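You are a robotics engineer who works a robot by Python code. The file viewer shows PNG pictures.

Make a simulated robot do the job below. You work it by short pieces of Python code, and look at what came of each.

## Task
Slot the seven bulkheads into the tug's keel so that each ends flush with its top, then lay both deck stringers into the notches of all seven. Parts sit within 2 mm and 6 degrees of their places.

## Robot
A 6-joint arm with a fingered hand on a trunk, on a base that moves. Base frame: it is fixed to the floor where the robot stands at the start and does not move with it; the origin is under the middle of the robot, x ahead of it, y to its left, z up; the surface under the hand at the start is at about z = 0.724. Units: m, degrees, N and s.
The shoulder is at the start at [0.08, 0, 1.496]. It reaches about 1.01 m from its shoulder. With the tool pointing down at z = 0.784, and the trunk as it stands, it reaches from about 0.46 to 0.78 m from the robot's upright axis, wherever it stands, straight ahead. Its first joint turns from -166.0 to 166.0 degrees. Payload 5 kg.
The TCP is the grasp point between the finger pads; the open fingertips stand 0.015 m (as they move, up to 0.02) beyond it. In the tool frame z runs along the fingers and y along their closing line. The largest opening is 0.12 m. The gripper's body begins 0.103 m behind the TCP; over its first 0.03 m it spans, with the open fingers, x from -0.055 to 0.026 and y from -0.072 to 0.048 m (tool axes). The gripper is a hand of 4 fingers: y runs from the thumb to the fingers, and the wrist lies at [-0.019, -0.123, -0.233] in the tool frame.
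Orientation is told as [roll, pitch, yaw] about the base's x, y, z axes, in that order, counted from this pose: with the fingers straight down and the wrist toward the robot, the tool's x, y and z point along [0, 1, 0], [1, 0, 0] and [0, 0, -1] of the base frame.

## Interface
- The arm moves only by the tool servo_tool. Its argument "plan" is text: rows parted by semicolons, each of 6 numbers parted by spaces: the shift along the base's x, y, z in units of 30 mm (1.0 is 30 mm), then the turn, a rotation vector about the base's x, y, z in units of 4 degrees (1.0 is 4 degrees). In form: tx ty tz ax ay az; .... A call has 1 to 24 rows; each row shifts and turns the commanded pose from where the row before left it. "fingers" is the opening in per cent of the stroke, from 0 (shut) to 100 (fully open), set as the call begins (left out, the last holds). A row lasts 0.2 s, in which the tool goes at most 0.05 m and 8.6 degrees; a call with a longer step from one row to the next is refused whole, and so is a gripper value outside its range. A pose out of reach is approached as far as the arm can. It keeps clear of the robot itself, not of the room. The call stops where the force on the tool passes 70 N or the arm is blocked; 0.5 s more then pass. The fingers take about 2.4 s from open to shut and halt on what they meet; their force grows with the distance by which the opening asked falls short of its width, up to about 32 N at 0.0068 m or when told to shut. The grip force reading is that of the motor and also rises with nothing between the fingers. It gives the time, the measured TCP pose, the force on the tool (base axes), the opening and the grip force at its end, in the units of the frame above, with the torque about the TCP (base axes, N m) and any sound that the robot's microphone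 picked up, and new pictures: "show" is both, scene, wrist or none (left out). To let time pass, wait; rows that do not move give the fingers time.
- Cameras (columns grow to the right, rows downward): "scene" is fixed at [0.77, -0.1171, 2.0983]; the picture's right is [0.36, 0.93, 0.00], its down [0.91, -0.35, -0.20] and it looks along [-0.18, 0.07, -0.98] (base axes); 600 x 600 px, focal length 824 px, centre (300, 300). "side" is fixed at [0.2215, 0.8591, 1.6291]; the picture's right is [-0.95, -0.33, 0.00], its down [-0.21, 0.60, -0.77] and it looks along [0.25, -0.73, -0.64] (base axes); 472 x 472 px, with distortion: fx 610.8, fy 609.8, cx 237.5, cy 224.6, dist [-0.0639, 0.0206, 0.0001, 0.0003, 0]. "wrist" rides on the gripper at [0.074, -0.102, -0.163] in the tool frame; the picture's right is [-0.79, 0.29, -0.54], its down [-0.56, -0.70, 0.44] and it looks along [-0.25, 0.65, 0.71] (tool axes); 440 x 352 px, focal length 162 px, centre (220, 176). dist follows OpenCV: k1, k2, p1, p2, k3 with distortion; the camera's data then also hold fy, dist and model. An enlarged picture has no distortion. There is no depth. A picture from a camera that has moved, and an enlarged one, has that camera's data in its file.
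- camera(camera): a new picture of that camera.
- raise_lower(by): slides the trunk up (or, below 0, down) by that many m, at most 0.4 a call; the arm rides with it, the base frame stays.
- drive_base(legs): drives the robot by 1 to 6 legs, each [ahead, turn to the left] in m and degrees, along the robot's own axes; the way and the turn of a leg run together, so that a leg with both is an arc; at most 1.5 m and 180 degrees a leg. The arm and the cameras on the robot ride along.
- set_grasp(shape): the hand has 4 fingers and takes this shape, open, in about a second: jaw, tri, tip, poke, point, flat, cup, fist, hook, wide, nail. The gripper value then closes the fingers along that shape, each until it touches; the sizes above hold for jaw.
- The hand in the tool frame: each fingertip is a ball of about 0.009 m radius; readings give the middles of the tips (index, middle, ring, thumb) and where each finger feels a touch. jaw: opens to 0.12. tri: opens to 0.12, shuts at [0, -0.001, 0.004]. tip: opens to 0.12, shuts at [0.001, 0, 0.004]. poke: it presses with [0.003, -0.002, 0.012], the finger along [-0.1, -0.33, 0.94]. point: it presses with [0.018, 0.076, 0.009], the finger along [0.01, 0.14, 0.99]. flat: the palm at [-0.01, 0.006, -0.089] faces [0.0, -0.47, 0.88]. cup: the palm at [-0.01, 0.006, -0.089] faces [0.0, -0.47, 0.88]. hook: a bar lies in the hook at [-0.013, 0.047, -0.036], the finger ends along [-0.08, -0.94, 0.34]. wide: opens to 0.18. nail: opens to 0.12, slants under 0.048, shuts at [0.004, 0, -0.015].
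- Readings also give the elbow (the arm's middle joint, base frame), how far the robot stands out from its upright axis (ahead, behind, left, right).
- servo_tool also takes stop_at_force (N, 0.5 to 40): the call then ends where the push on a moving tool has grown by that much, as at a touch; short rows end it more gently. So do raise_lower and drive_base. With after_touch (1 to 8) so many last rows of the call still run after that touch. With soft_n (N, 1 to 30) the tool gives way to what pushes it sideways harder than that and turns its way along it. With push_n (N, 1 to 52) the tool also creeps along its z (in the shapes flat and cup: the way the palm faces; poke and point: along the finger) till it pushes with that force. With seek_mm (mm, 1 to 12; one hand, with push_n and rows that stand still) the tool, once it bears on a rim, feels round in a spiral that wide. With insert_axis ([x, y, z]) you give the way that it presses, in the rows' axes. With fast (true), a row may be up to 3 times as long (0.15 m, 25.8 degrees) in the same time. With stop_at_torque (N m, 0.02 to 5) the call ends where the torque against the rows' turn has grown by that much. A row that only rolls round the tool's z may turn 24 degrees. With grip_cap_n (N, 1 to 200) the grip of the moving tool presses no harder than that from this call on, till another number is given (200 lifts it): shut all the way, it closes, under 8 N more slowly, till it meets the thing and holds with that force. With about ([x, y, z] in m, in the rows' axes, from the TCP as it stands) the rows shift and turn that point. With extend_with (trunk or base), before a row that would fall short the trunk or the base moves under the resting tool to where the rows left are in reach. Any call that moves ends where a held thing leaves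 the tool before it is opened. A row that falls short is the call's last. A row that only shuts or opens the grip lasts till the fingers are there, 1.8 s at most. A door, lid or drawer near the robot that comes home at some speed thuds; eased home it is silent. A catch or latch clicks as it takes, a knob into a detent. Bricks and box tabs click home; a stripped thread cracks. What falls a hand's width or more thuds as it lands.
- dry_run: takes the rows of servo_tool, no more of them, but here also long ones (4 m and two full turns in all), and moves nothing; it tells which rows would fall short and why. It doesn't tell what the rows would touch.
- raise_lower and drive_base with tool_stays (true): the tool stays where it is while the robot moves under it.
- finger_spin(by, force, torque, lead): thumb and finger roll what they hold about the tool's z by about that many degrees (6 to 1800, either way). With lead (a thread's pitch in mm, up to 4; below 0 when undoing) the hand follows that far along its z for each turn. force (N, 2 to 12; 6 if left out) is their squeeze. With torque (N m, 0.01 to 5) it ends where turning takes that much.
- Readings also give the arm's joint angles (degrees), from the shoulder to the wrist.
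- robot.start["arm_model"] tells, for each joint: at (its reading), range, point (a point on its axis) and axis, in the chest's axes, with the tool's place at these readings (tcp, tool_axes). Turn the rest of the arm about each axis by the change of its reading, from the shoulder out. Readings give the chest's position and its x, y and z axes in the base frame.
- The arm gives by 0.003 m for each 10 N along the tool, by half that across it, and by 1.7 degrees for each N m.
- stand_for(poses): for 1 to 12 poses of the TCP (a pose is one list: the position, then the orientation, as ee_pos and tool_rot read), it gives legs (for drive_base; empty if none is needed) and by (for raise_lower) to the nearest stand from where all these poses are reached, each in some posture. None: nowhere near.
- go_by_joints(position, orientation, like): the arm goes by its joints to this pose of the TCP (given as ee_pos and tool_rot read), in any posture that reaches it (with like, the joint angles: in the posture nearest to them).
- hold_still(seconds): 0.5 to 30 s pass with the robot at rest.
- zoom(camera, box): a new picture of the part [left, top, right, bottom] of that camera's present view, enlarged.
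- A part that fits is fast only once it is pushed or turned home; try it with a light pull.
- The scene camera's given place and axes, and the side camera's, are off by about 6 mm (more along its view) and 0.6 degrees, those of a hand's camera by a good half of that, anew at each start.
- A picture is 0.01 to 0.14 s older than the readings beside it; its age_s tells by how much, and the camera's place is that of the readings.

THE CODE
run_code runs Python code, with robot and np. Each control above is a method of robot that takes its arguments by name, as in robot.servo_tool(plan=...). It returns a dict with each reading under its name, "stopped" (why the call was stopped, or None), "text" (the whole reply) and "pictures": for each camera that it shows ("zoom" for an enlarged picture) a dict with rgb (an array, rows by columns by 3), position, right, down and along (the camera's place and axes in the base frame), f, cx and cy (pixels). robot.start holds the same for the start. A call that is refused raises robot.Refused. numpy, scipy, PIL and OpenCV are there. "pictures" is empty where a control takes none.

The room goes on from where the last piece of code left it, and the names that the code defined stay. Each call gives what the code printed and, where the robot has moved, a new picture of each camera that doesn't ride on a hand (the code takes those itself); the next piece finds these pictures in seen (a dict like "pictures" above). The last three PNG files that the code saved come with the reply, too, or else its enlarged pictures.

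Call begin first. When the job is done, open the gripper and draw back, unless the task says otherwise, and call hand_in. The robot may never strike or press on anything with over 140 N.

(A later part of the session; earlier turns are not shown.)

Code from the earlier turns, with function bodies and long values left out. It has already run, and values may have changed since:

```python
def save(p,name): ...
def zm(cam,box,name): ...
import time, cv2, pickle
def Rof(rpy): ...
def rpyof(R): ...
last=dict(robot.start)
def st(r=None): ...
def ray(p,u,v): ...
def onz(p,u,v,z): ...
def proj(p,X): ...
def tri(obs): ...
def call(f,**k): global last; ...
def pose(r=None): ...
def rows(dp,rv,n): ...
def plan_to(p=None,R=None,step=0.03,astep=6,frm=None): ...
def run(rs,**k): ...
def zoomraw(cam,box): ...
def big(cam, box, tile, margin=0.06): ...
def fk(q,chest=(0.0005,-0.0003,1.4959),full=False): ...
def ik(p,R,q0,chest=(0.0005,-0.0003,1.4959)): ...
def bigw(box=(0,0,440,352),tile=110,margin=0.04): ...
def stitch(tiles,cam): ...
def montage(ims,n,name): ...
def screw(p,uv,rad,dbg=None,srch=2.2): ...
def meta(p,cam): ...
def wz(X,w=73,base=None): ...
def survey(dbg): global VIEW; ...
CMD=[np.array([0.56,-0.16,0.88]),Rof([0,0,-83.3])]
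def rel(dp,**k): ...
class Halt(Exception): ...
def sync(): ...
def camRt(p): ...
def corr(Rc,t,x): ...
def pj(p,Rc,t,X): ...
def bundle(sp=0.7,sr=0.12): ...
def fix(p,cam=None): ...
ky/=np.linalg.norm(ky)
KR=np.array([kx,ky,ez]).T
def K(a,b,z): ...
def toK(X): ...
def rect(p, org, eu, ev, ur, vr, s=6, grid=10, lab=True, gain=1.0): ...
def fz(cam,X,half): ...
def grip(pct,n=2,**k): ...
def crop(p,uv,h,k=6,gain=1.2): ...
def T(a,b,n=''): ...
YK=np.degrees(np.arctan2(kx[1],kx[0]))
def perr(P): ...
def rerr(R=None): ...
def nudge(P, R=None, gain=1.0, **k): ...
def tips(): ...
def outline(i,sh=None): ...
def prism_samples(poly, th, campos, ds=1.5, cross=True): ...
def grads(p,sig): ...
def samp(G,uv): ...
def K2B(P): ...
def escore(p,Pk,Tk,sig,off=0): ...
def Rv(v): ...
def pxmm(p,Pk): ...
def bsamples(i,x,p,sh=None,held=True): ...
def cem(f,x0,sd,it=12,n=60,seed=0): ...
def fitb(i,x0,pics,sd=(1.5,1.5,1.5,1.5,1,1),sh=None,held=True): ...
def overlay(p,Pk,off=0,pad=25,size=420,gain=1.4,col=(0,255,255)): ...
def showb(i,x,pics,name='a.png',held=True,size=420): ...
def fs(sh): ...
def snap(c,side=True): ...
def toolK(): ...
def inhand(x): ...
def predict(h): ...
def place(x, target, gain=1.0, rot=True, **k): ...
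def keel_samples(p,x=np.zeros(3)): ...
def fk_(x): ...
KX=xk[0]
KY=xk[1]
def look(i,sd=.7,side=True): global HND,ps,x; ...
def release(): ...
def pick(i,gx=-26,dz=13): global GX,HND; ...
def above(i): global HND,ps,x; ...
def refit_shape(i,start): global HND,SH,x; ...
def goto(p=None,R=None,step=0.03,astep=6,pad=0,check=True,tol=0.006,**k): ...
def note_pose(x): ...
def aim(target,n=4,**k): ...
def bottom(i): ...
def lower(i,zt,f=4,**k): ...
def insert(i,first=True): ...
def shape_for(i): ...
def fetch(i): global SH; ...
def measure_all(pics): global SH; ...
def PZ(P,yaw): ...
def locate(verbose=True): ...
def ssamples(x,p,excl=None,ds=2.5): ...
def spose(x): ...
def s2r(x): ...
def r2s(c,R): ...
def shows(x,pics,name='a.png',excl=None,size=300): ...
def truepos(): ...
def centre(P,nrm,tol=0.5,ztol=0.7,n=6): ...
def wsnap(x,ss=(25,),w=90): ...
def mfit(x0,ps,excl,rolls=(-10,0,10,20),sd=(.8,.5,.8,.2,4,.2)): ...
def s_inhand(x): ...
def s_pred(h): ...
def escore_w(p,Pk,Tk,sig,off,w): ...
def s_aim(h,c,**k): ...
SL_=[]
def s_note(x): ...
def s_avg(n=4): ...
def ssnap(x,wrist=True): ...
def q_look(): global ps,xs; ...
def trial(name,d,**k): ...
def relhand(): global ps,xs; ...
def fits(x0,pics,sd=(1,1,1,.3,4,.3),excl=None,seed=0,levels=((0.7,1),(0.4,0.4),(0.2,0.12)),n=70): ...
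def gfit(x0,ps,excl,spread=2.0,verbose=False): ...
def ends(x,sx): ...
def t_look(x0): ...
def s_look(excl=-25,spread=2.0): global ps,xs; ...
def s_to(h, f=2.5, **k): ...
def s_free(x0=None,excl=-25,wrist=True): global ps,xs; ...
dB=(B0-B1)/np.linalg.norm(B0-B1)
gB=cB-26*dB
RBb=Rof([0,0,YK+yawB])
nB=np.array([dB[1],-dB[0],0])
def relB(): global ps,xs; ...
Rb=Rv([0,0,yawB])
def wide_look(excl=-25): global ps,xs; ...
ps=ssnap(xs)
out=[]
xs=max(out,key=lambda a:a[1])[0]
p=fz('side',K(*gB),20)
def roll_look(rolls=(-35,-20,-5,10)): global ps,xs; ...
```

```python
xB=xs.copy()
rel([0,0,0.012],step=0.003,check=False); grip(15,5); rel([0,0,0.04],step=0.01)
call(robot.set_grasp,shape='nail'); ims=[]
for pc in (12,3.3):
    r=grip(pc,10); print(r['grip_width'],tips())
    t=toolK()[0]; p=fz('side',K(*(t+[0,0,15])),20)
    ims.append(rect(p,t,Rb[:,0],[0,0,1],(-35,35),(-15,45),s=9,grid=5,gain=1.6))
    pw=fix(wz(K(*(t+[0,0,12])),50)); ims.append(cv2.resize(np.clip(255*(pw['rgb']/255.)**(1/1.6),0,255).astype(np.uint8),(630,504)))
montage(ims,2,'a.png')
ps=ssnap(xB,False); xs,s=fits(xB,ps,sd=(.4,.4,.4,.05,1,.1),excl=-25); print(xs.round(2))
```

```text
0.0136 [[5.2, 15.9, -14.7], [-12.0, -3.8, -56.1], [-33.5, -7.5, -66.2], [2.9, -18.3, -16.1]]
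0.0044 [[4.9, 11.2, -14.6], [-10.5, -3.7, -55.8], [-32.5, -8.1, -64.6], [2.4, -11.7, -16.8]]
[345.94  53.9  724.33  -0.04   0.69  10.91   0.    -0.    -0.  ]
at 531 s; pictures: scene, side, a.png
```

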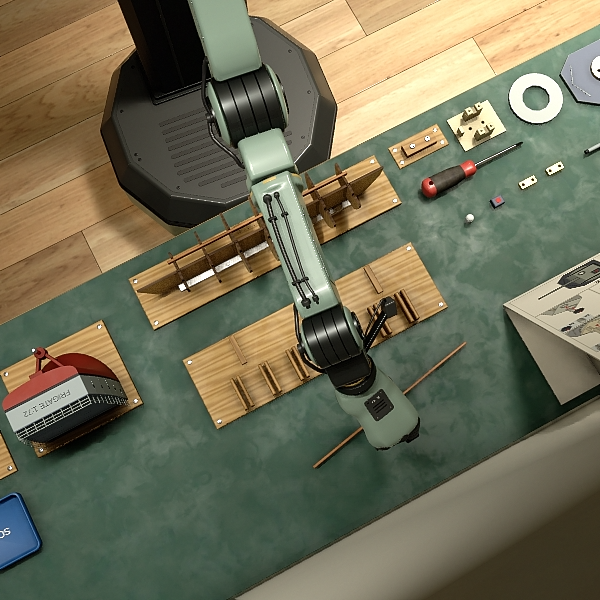

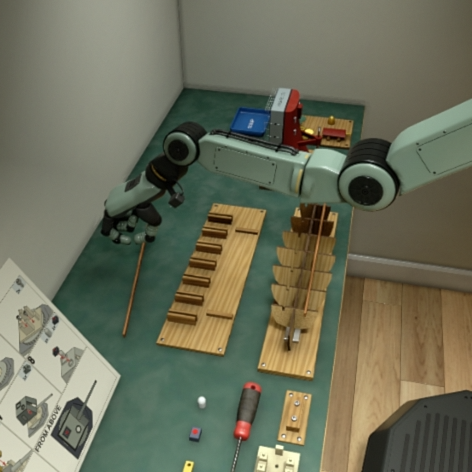

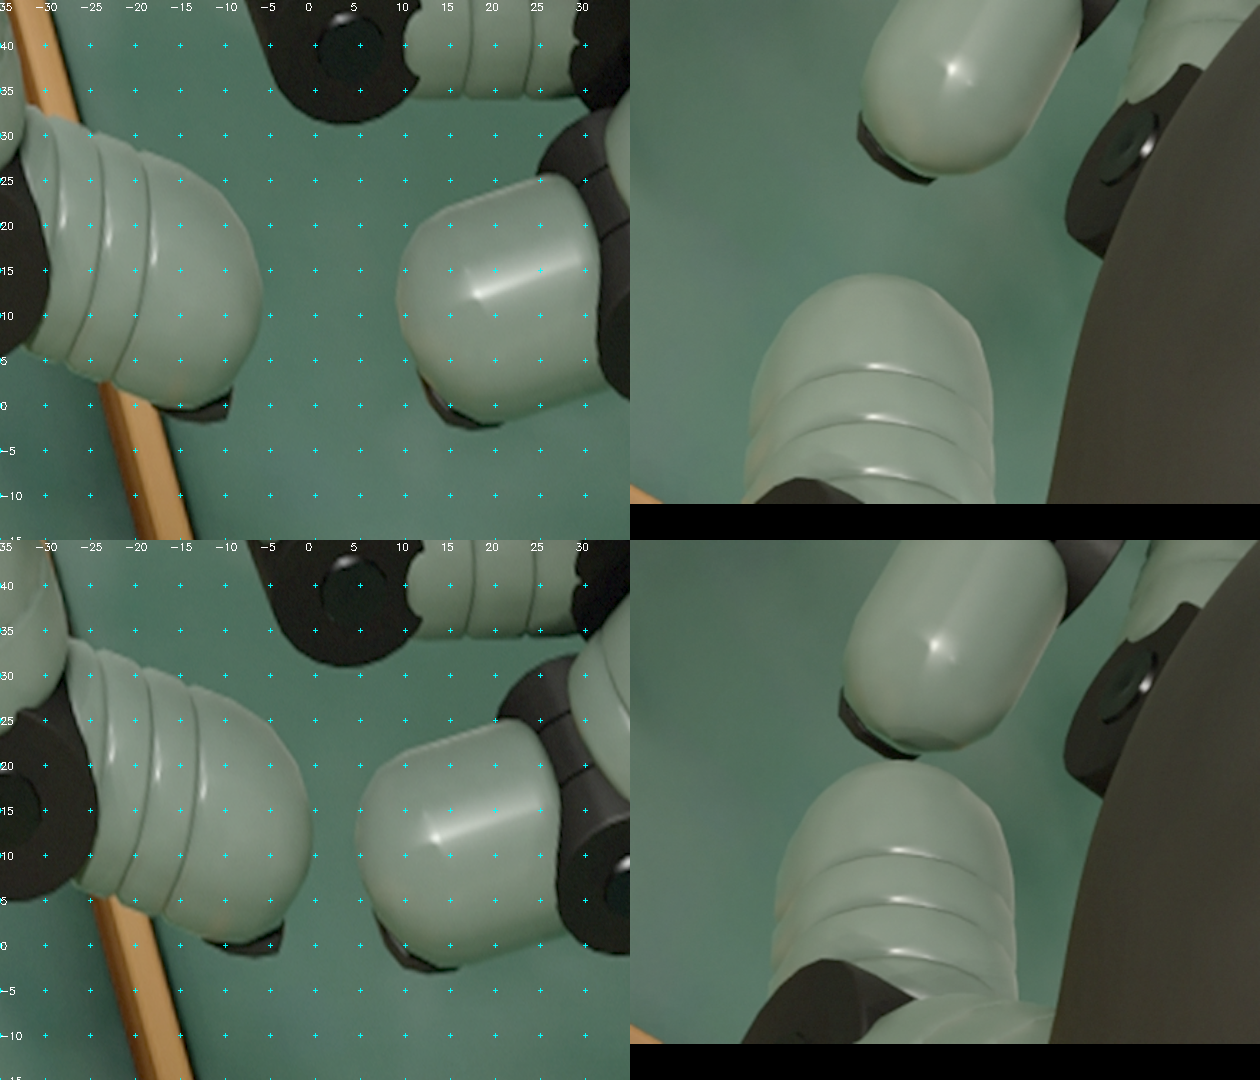

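```python
xB=xs.copy(); RBk=Rv([0,0,xB[5]]); grip(12,6)
def relB(excl=0):
    global xs,ps
    ps=ssnap(xs); xs,s=max((fits(xs,ps,sd=(.4,.3,.4,.08,1,.1),excl=excl,seed=j) for j in range(2)),key=lambda a:a[1]); R=Rv([0,0,xs[5]])
    b=(toK(last['ee_pos'])+xs[6:9]-xs[:3])@R; c=(toK(last['ee_pos'])-xs[:3])@R
    print('stringer',xs[:6].round(2),int(s),'hand rel',b.round(2),'read',c.round(2),'cmd',((toK(CMD[0])-xs[:3])@R).round(2)); return b
goto(K(*(xB[:3]+RBk@[0.8,-3.7,14])),RBb,step=0.006,pad=2,stop_at_force=3); e=relB()
goto(CMD[0]+KR@RBk@(np.array([0.8,-3.7,-3])-e)/1000,step=0.002,pad=2,stop_at_force=2,check=False); e=relB()
r=goto(CMD[0]+KR@RBk@(np.array([(0.8-e[0])*.7,0,-11]))/1000,step=0.0007,pad=1,stop_at_force=3,check=False); st(); print(r.get('touch'),tips()); e=relB()
p=fz('side',K(*xB[:3]),20)
montage([rect(p,xB[:3]*[1,1,0],RBk[:,0],[0,0,1],(-35,35),(708,758),s=9,grid=5,gain=1.5),fix(wz(K(*xB[:3]),50))['rgb']],2,'a.png')
```

```text
stringer [345.94  53.95 724.05   0.08   0.53  10.92] 3601 hand rel [-0.   -3.46 14.27] read [-0.27 -3.9  14.55] cmd [ 0.79 -3.75 14.28]
stringer [345.93  53.91 724.12   0.03   0.79  10.91] 3581 hand rel [ 1.29 -4.09 -2.29] read [ 0.57 -4.23 -3.02] cmd [ 1.61 -3.95 -3.07]
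STOPPED stopped in row 15: the force on the tool changed by as much as was asked; the commanded pose now lies on the row's line, as far along as the tool got
t 541.7 pos [0.7324, 0.054, 0.7134] rot [-0.4, 0.1, 17.1] F [0.2, -0.9, 2.5] M [0.01, -0.03, -0.01] w 0.0144 gf 0.1 stop stopped in row 15: the force on the tool changed by as much as was asked; the commanded pose now lies on the row's line, as far along as the tool got
[[0.0093, 0.0109, -0.0055], None, None, None] [[4.1, 16.0, -14.8], [-10.5, -3.7, -55.8], [-32.5, -8.1, -64.6], [3.2, -17.3, -16.8]]
stringer [345.92  53.92 724.28  -0.01   0.73  10.91] 3579 hand rel [  3.05  -4.24 -11.15] read [  1.85  -4.54 -10.88] cmd [  1.38  -3.97 -10.86]
at 542 s; pictures: scene, side, a.png
```

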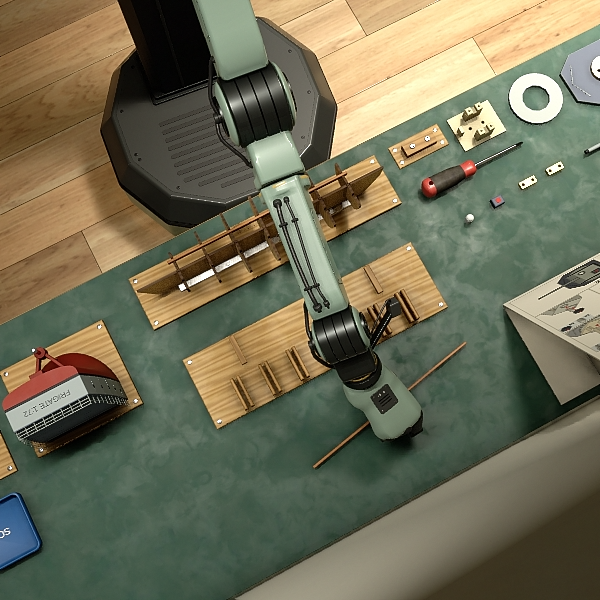

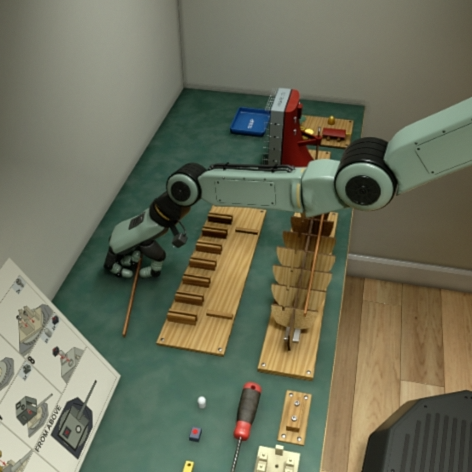

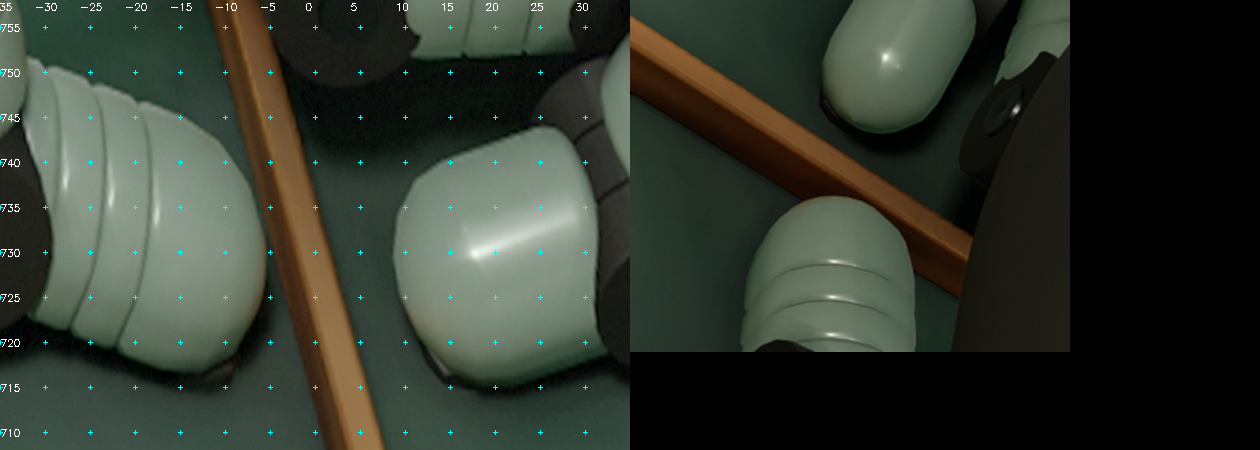

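```python
ax=KR@RBk[:,1]; RN=Rv(ax*-3.5)@RBb
goto(CMD[0]+[0,0,0.003],step=0.001,check=False)
goto(CMD[0]+KR@RBk@np.array([-0.3,0,0])/1000,RN,step=0.002,astep=1.2,pad=2,check=False); e=relB()
r=goto(CMD[0]+KR@RBk@(np.array([(1.9-e[0])*.6,0,-6]))/1000,step=0.0007,pad=1,stop_at_force=3.5,check=False); st(); print(r.get('touch'),tips()); e=relB()
def nailview():
    p=fz('side',K(*xB[:3]),20)
    montage([rect(p,xB[:3]*[1,1,0],RBk[:,0],[0,0,1],(-35,35),(708,758),s=9,grid=5,gain=1.5),fix(wz(K(*xB[:3]),50))['rgb']],2,'a.png')
nailview()
```

```text
stringer [345.92  53.93 724.15   0.03   0.88  10.92] 3610 hand rel [ 2.13 -3.13 -7.37] read [ 1.79 -3.07 -7.65] cmd [ 1.08 -3.98 -7.74]
STOPPED stopped in row 9: the force on the tool changed by as much as was asked; the commanded pose now lies on the row's line, as far along as the tool got
t 546.1 pos [0.7307, 0.054, 0.7145] rot [-0.3, -3.2, 17.0] F [-0.1, 0.2, 2.4] M [0.0, 0.04, 0.02] w 0.0147 gf 0.0 stop stopped in row 9: the force on the tool changed by as much as was asked; the commanded pose now lies on the row's line, as far along as the tool got
[None, None, None, [0.0032, -0.0177, -0.0069]] [[3.6, 17.1, -15.8], [-10.5, -3.7, -55.8], [-32.5, -8.1, -64.6], [3.2, -17.3, -16.8]]
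stringer [345.91  53.91 724.27  -0.01   0.97  10.91] 3610 hand rel [  0.75  -3.02 -11.14] read [ 0.24 -4.01 -9.77] cmd [ 1.05 -3.95 -9.79]
at 546 s; pictures: scene, side, a.png
```

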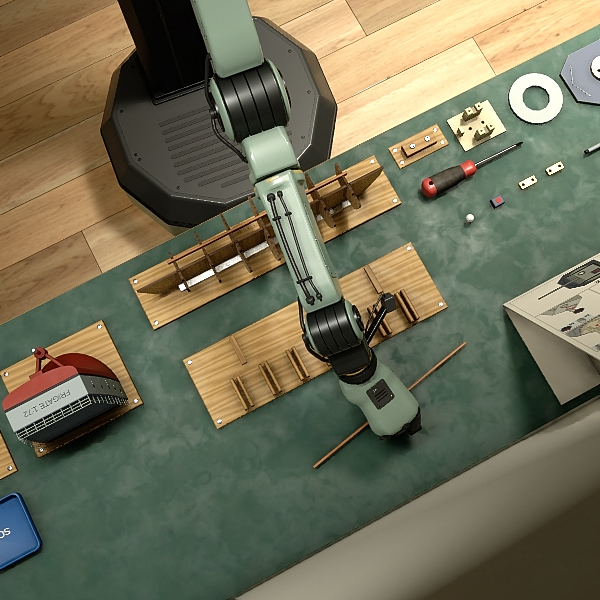

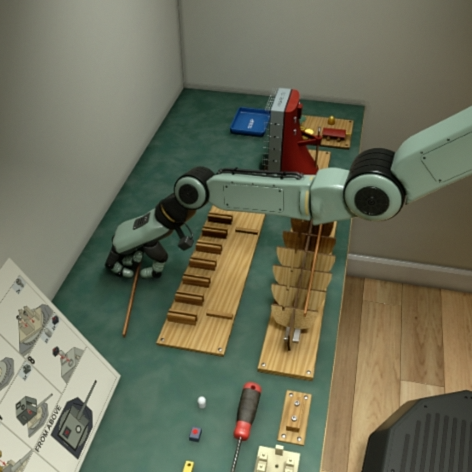

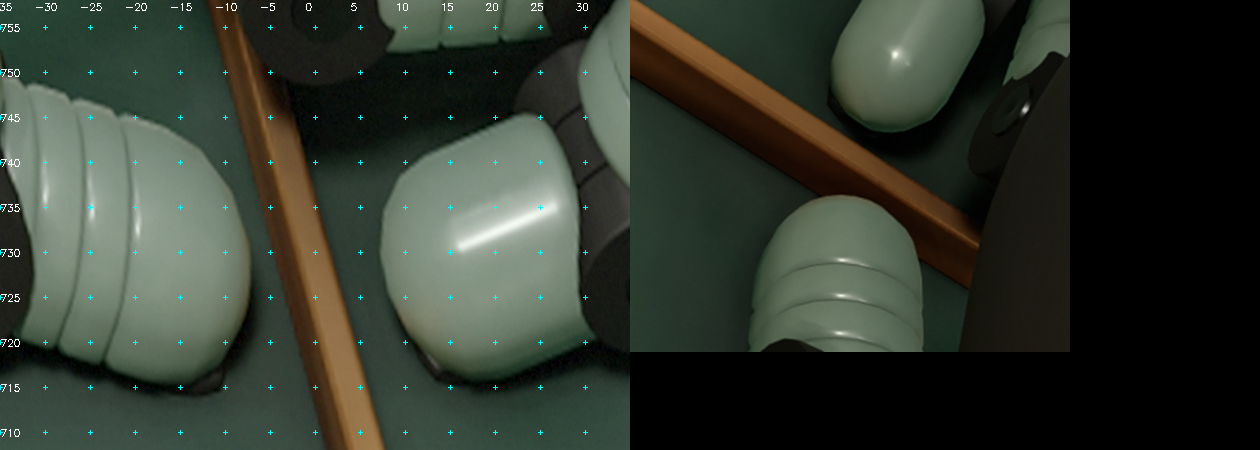

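```python
r=grip(0,8,grip_cap_n=5,push_n=3); st(); print(tips(),r.get('touch')); print(r['text'][-300:])
CMD[0][2]=r['ee_pos'][2]
SL_.clear(); s_note(xB)
x0=xB.copy(); ps=ssnap(x0); out=[]
for j,(ro,dy) in enumerate([(a,b) for a in(-12,0,12) for b in(-4,-2,0,2,4)]):
    xx=x0.copy(); xx[4]=ro; xx[5]+=dy; out.append(fits(xx,ps,sd=(1,.5,.5,.2,4,.6),excl=0,seed=j,n=35))
out.sort(key=lambda a:-a[1])
for xx,s in out[:3]: print(xx.round(2),int(s))
xs=out[0][0]; shows(xs,ps,'b.png',excl=0,size=260); nailview()
```

```text
t 549.2 pos [0.7308, 0.0548, 0.713] rot [-0.2, -3.2, 17.0] F [0.1, 0.0, 3.0] M [0.01, 0.02, -0.01] w 0.0014 gf 4.8 stop None
[[5.9, 8.1, -14.7], [-10.7, -3.6, -66.7], [-33.3, -7.0, -76.1], [2.3, -11.3, -17.1]] [[0.0064, 0.0016, -0.0114], None, None, [0.0024, -0.0043, -0.0155]]
allow a turn about the tool's z of: [60.0, -20.0]
trunk travel left (down, up): [-0.586, 0.254]
robot x, y, heading: [-0.1053, 0.0003, 0.0]
stands out: [0.889, 0.296, 0.338, 0.338]
chest position: [-0.1022, 0.0004, 1.3072]
chest axes: [[1.0, 0.0001, 0.0003], [-0.0001, 1.0, 0.0], [-0.0003, 0.0, 1.0]]
[344.36  54.01 724.8   -0.2    4.06  16.31   1.6    0.78  -0.24] 3535
[344.37  54.03 724.84  -0.18   3.94  16.32   1.7    0.87  -0.31] 3532
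[344.37  54.03 724.98  -0.2    3.88  16.31   1.89   0.49  -0.32] 3532
at 549 s; pictures: scene, side, b.png, a.png
```

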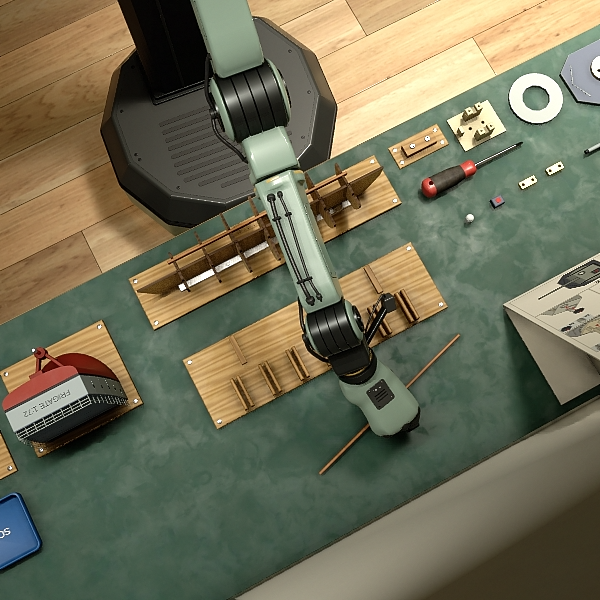

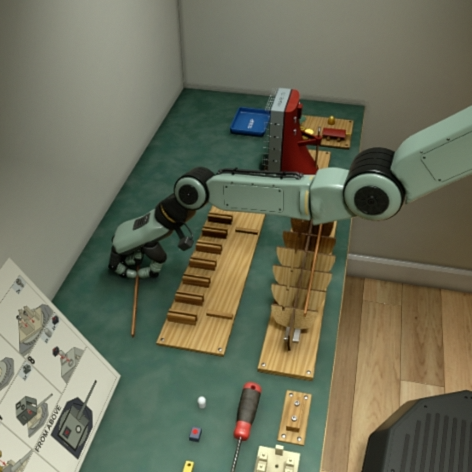

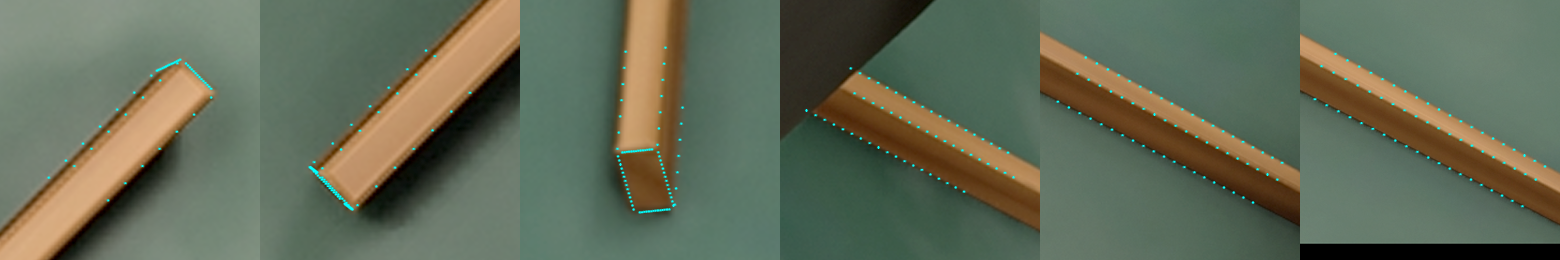

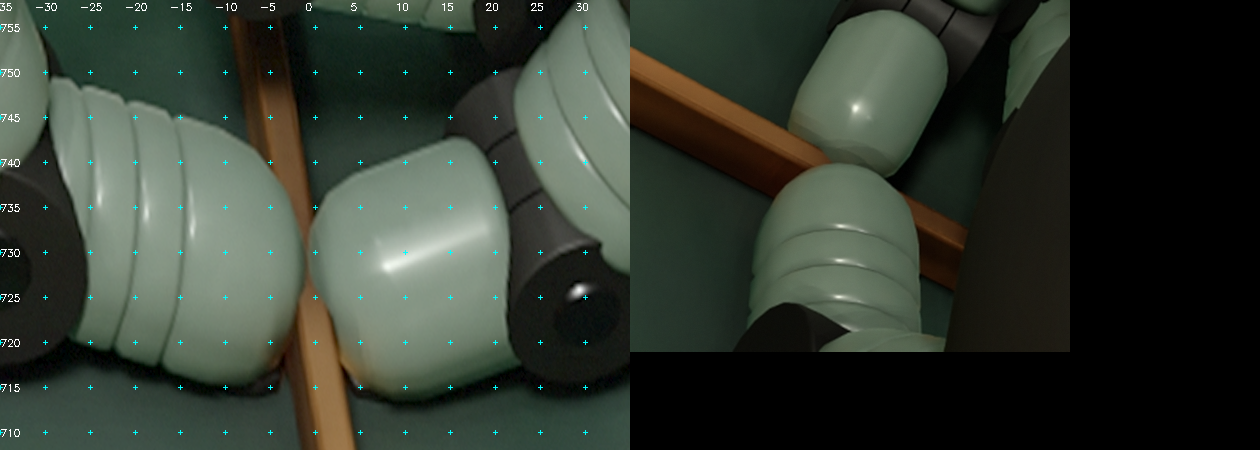

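```python
SL_.clear(); s_note(xs)
rel([0,0,0.004],step=0.001,pad=1,check=False); wide_look(0); print(tips())
for j in range(3):
    if not last.get('touch'): break
    call(robot.hold_still,seconds=2.0); wide_look(0)
shows(xs,ps,'b.png',excl=0,size=260); nailview()
```

```text
550.6 [344.14  54.17 727.26  -0.13   2.99  16.57] 3734 5.0 [[0.0045, 0.0013, -0.0153], None, None, [0.004, -0.0028, -0.0164]]
[[5.9, 8.1, -14.7], [-10.7, -3.6, -66.7], [-33.3, -7.0, -76.1], [2.3, -11.3, -17.1]]
552.6 [344.12  53.89 726.98  -0.11   2.92  16.57] 3719 4.6 [[0.0047, 0.0004, -0.0158], None, None, [0.004, -0.003, -0.0157]]
554.6 [344.15  53.85 726.96  -0.11   2.93  16.57] 3725 5.2 [[0.0049, 0.001, -0.0161], None, None, [0.0041, -0.0029, -0.0157]]
556.6 [344.15  53.86 726.95  -0.11   2.89  16.57] 3706 4.8 [[0.0048, 0.0017, -0.0161], None, None, [0.0038, -0.0023, -0.016]]
at 557 s; pictures: scene, side, b.png, a.png
```

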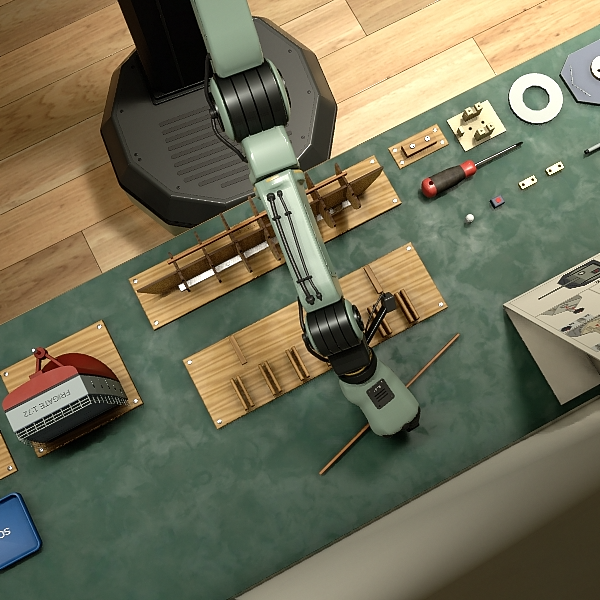

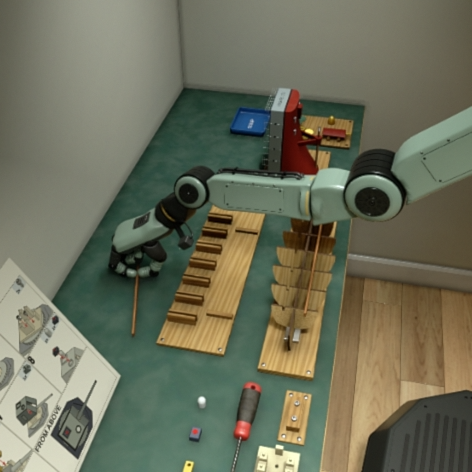

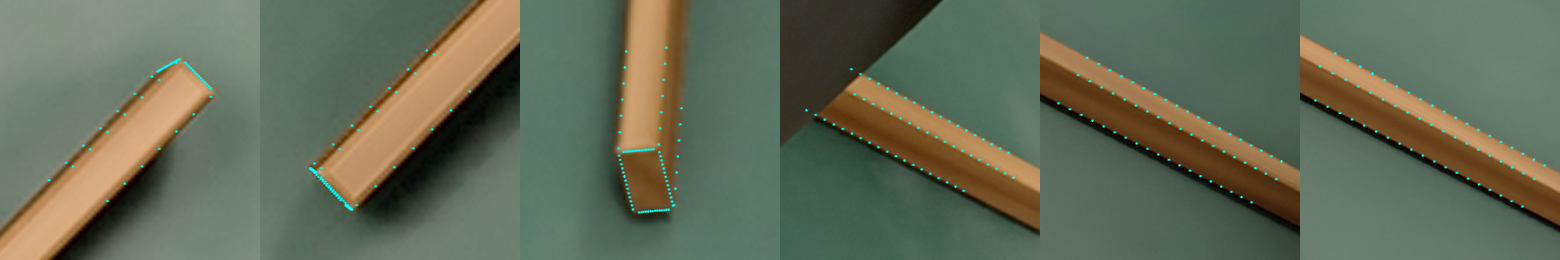

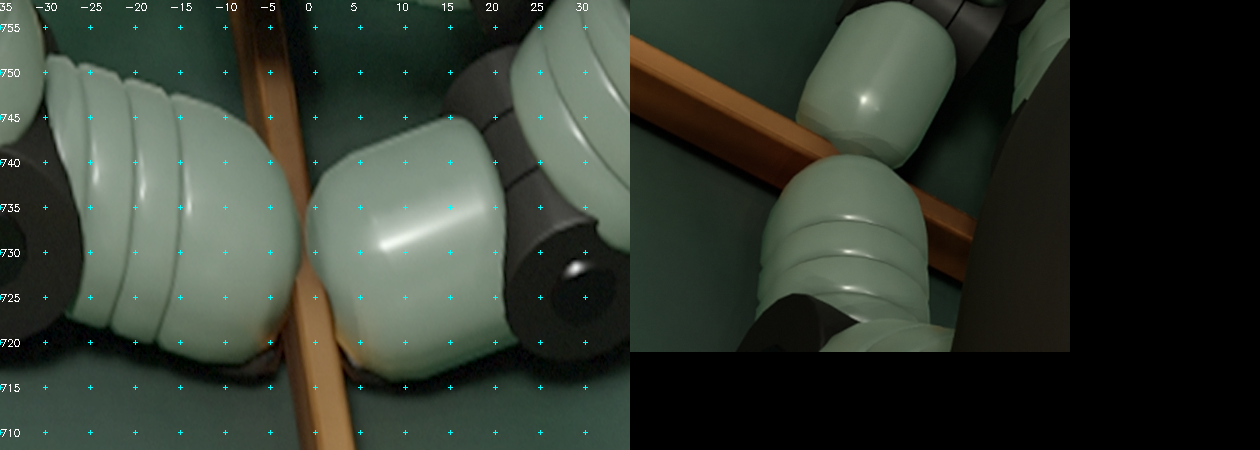

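```python
SHD=s_avg()
rel([0,0,0.036],step=0.008,check=False); print(last.get('touch'))
s_aim(SHD,(137,0,762),step=0.013,astep=1.3); print(last.get('touch'))
s_aim(SHD,(137,0,745.5),step=0.005,pad=1,check=False); wide_look(0); shows(xs,ps,excl=0,size=260)
```

```text
[[0.0046, 0.0011, -0.0151], None, None, [0.0036, -0.0027, -0.0154]]
[[0.0049, 0.0005, -0.0154], None, None, [0.0044, -0.003, -0.015]]
563.2 [137.25   0.34 744.74   0.33  -2.45  -0.94] 3879 5.2 [[0.0046, 0.0005, -0.0147], None, None, [0.0042, -0.0033, -0.0151]]
at 563 s; pictures: scene, side, a.png
```

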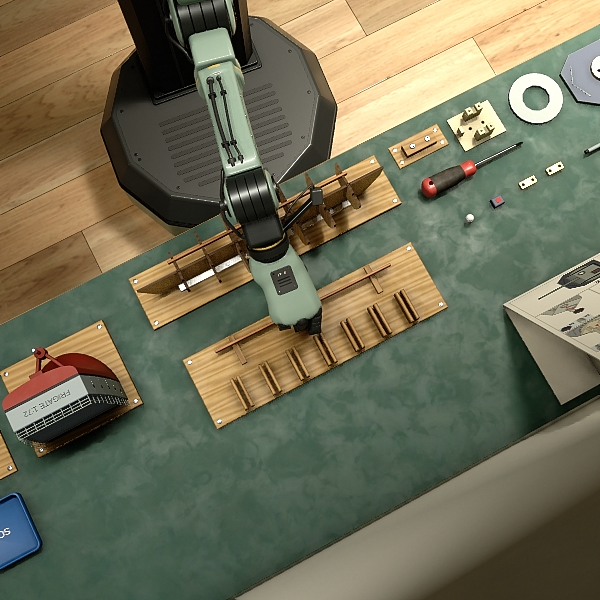

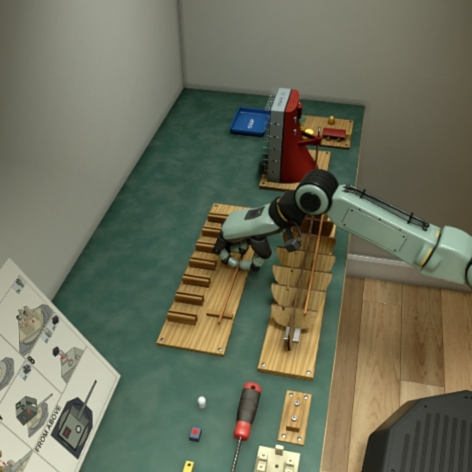

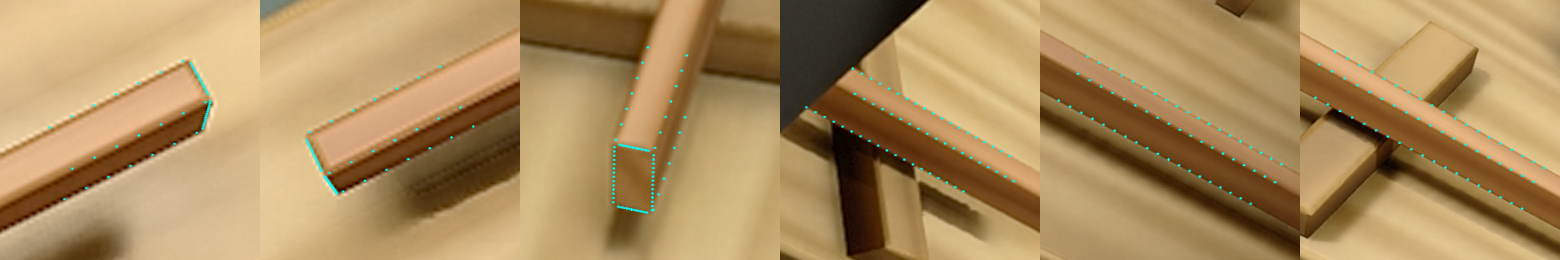

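```python
s_aim(s_avg(),(138,0,739.6),step=0.001,astep=0.6,pad=1,stop_at_force=2,check=False); wide_look(0)
if xs[2]>741.0:
    s_aim(s_avg(),(138,0,739.6),step=0.001,astep=0.6,pad=1,stop_at_force=2,check=False); wide_look(0)
assert xs[2]<741.1 and abs(xs[4])<8
r=grip(12,6); st(); e=relB(0); shows(xs,ps,excl=0,size=260)
```

```text
564.8 [137.79   0.6  741.32  -0.1    0.63  -0.32] 3330 4.8 [[0.0048, 0.0011, -0.0145], None, None, [0.0043, -0.0026, -0.0164]]
565.6 [138.03   0.81 740.21  -0.03   0.13  -0.3 ] 3368 4.9 [[0.0048, 0.0011, -0.0155], None, None, [0.0042, -0.0023, -0.0157]]
t 567.7 pos [0.5319, -0.023, 0.7276] rot [-0.2, -4.4, 2.1] F [-0.3, -1.0, 0.1] M [-0.02, 0.05, -0.01] w 0.0144 gf 0.0 stop None
stringer [137.98   0.72 740.17  -0.04  -0.37  -0.3 ] 3384 hand rel [  2.54  -4.02 -12.96] read [  2.5   -3.92 -12.57] cmd [  2.71  -6.09 -11.42]
at 568 s; pictures: scene, side, a.png
```

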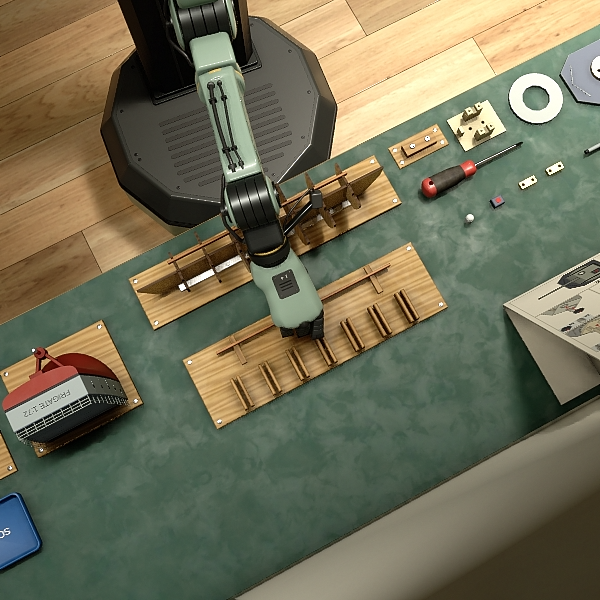

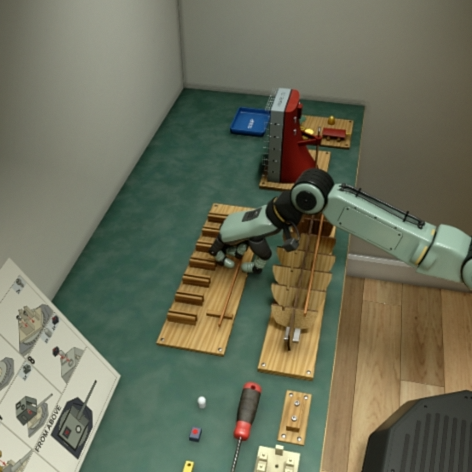

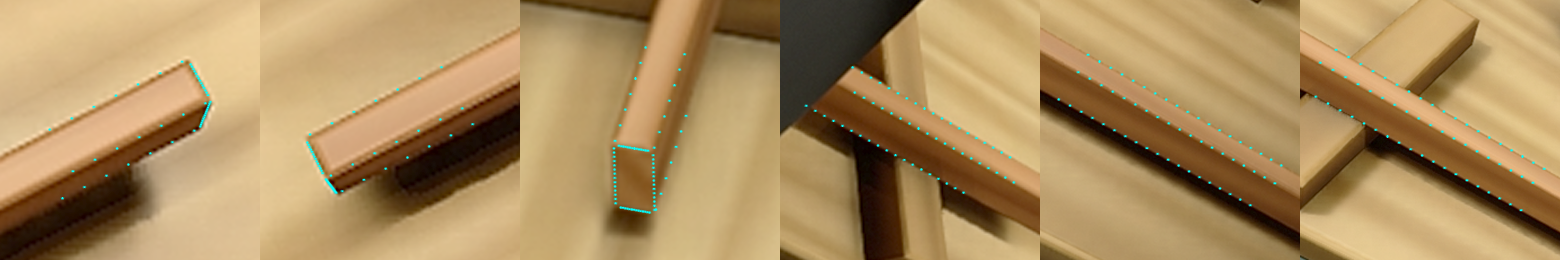

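```python
xR=xs.copy()
r=rel([0,0,0.02],step=0.004,check=False,stop_at_force=3); rel([0,0,0.05],step=0.015)
call(robot.set_grasp,shape='tri'); grip(14,10)
RT=Rv(ky*-4.2)@Rof([0,0,YK-0.8])
goto(K(*(xR[:3]+[1.4,-25.5,30])),RT,step=0.012,pad=2); e=relB(-25)
goto(CMD[0]+KR@(np.array([1.4,-25.5,14])-e)/1000,step=0.002,pad=2,stop_at_force=2,check=False); e=relB(-25)
for j in range(6):
    d=np.array([1.4,-25.5,8.8])-e
    if abs(d[0])<0.8 and abs(d[2])<0.45 and abs(d[1])<2: break
    goto(CMD[0]+KR@d/1000*(0.9 if j==0 else 0.7),step=0.001,pad=2,stop_at_force=2,check=False); e=relB(-25)
print((truepos()-xs[:3]).round(2)); shows(xs,ps,excl=-25,size=200)
```

```text
stringer [137.96   0.73 740.12  -0.01  -0.18  -0.31] 3536 hand rel [  3.39 -25.87  30.05] read [  2.05 -25.21  29.88] cmd [  1.56 -25.51  30.06]
stringer [137.99   0.72 740.26  -0.08  -0.3   -0.29] 3506 hand rel [ -2.66 -24.61  12.08] read [ -1.7  -23.37  11.74] cmd [ -0.47 -25.13  13.86]
stringer [138.01   0.72 740.48  -0.16  -0.19  -0.28] 3485 hand rel [  1.16 -26.42  10.16] read [  0.92 -25.78  10.62] cmd [  3.16 -25.92  10.7 ]
stringer [137.97   0.73 740.22  -0.06  -0.14  -0.3 ] 3520 hand rel [  2.05 -24.73   9.04] read [  1.99 -24.7    9.98] cmd [  3.38 -25.28  10.  ]
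[  1.91 -24.22   9.39]
at 582 s; pictures: scene, side, a.png
```

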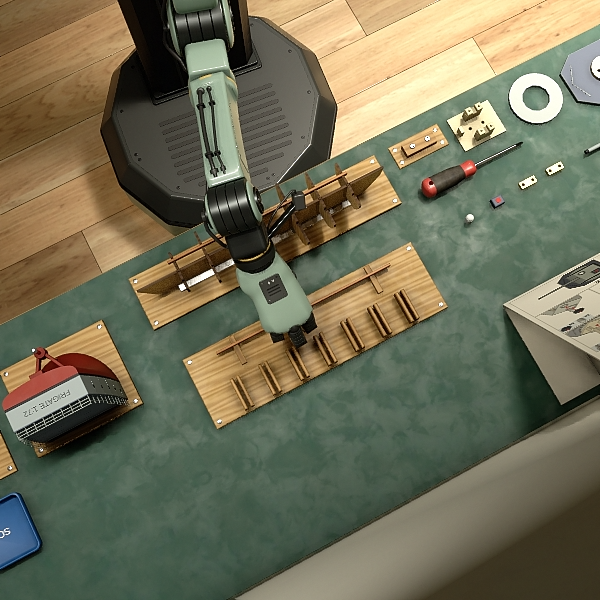

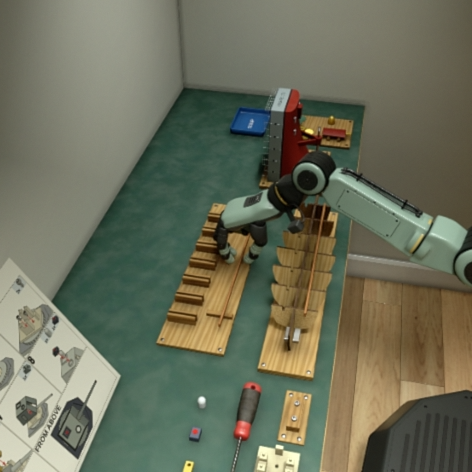

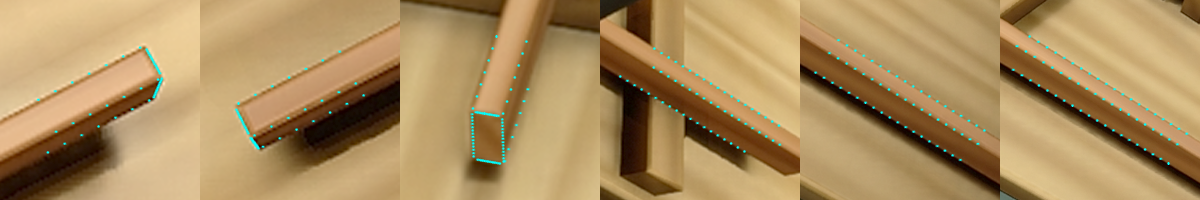

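```python
r=call(robot.hold_still,seconds=0.5); st(); e=relB(-25)
assert abs(e[0]-1.5)<1.3 and 8<e[2]<9.9 and abs(xs[4])<3
r=grip(0,12,grip_cap_n=7); st(); print(tips(),r.get('touch'))
x0=xs.copy(); ps=ssnap(x0); out=[]
for j,(ro,dy) in enumerate([(a,b) for a in(-8,0,8) for b in(-2,0,2)]):
    xx=x0.copy(); xx[4]=ro; xx[5]+=dy; out.append(fits(xx,ps,sd=(1,.5,.5,.2,3,.6),excl=-25,seed=j,n=45))
out.sort(key=lambda a:-a[1])
for xx,s in out[:3]: print(xx.round(2),int(s))
xs=out[0][0]; shows(xs,ps,excl=-25,size=240)
```

```text
t 582.3 pos [0.5337, -0.0438, 0.7502] rot [-0.1, -4.2, 5.7] F [-1.1, -0.7, -0.5] M [0.01, -0.01, 0.03] w 0.0168 gf 0.1 stop None
stringer [137.96   0.72 740.21  -0.05  -0.13  -0.3 ] 3515 hand rel [  2.11 -24.69   9.09] read [  1.99 -24.79   9.99] cmd [  3.38 -25.27  10.01]
t 585.7 pos [0.5337, -0.0438, 0.7502] rot [-0.1, -4.2, 5.7] F [0.5, 0.5, 0.0] M [0.01, 0.01, 0.04] w 0.0008 gf 7.0 stop None
[[11.9, 7.3, 5.8], [-12.3, 9.2, 4.2], [-33.4, -5.9, -78.0], [-0.7, -10.7, 3.0]] [[0.0115, -0.0002, 0.0042], [-0.0123, 0.0019, 0.0046], None, [0.0004, -0.0029, 0.004]]
[138.61   0.55 740.94   0.25  -2.23   3.01   2.05   1.14   1.93] 3485
[138.6    0.55 740.94   0.25  -2.21   3.01   2.7    0.35   1.04] 3479
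[138.52   0.56 741.3    0.16  -0.34   3.02  -0.03   0.17  -0.56] 3408
at 586 s; pictures: scene, side, a.png
```

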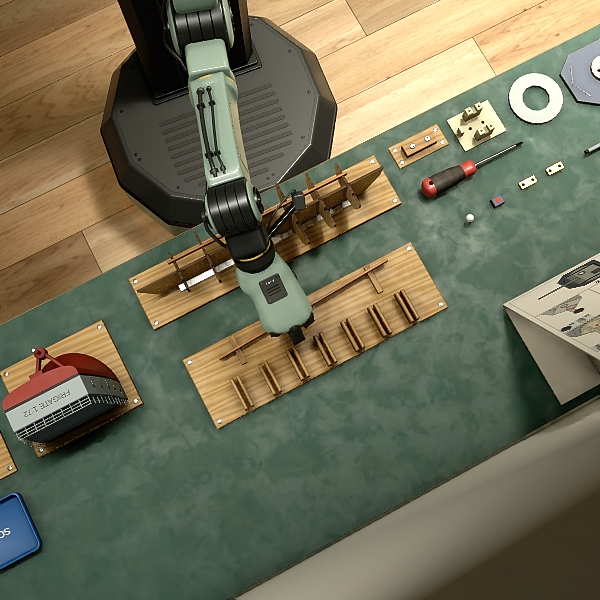

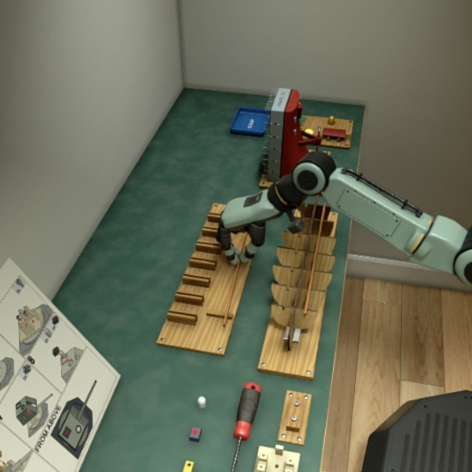

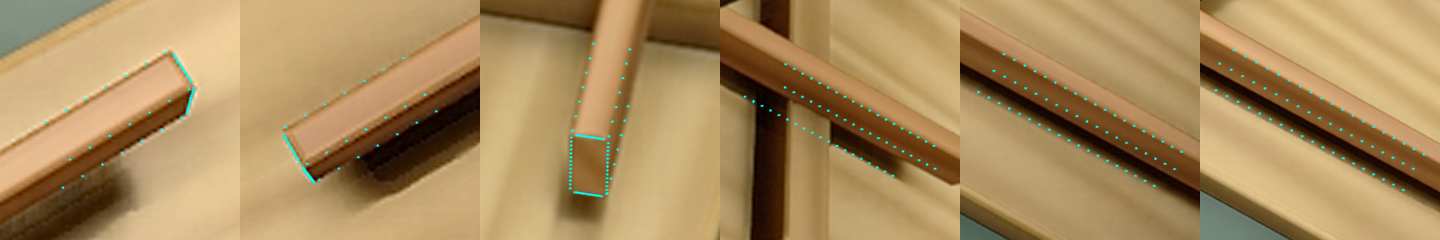

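```python
xs=out[2][0]; SL_.clear(); s_note(xs)
rel([0,0,0.0035],step=0.001,pad=1,check=False); wide_look(-25)
for j in range(3):
    if not last.get('touch'): break
    call(robot.hold_still,seconds=2.5); wide_look(-25)
shows(xs,ps,excl=-25,size=240)
```

```text
586.8 [139.13  -0.56 743.42   0.19  -0.7    3.03] 3381 6.6 [[0.0104, 0.0005, 0.0038], [-0.0122, 0.0018, 0.0034], None, [0.0011, -0.0026, 0.0031]]
589.3 [139.13  -0.54 743.4    0.19  -0.79   3.03] 3359 6.6 [[0.0109, 0.0003, 0.0038], [-0.0126, 0.0017, 0.0041], None, [0.0011, -0.0028, 0.0037]]
591.8 [139.76  -0.61 743.27   0.25  -0.16   2.27] 3308 6.6 [[0.0111, 0.0008, 0.0031], [-0.0126, 0.0024, 0.004], None, [0.0014, -0.0026, 0.0042]]
594.3 [139.73  -0.78 743.1    0.12  -3.07   2.53] 3970 7.1 [[0.011, 0.0012, 0.005], [-0.012, 0.0025, 0.0042], None, [-0.0006, -0.0031, 0.0041]]
at 594 s; pictures: scene, side, a.png
```

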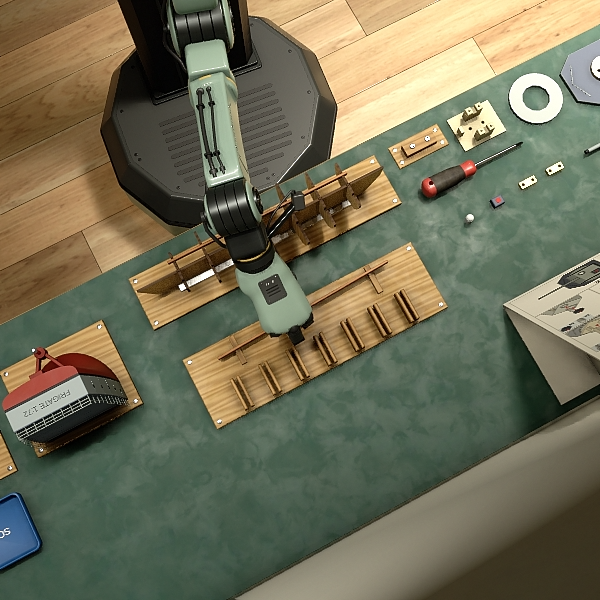

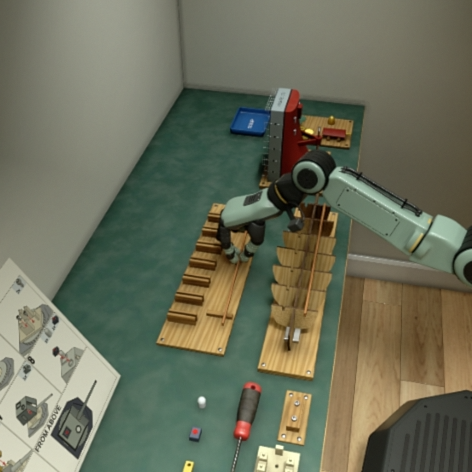

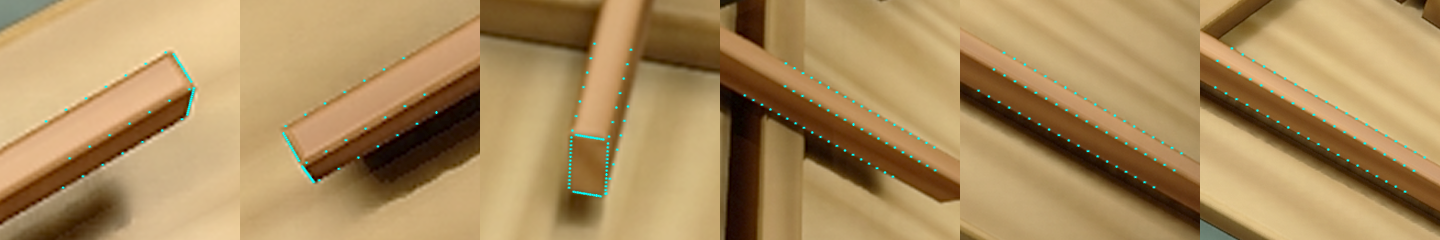

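```python
SX=20
h=s_avg()
goto(CMD[0]+[0,0,0.012],step=0.004,check=False)
s_aim(h,(140,0,835),step=0.014)
s_aim(h,(KX+SX,KY,833),step=0.014)
s_aim(h,(KX+SX,KY,827),step=0.003,pad=1,check=False); s_look(); print(last['joint angles'],last.get('touch')); shows(xs,ps,excl=-25,size=240)
```

```text
(jump in the fingers)
600.4 pose [ 20.11  -0.95 826.86  -0.49   2.    -0.7 ] 4255 ends [[-1.9, -1.0, 12.7], [1.9, -1.0, 10.1]] F [0.1, -0.2, -0.5] 
[15.1, -2.3, 0.0, 128.2, 11.0, -89.1, -14.8] [[0.0109, 0.0009, 0.0053], [-0.0123, 0.0019, 0.0039], None, [0.0001, -0.0019, 0.0043]]
at 600 s; pictures: scene, side, a.png
```

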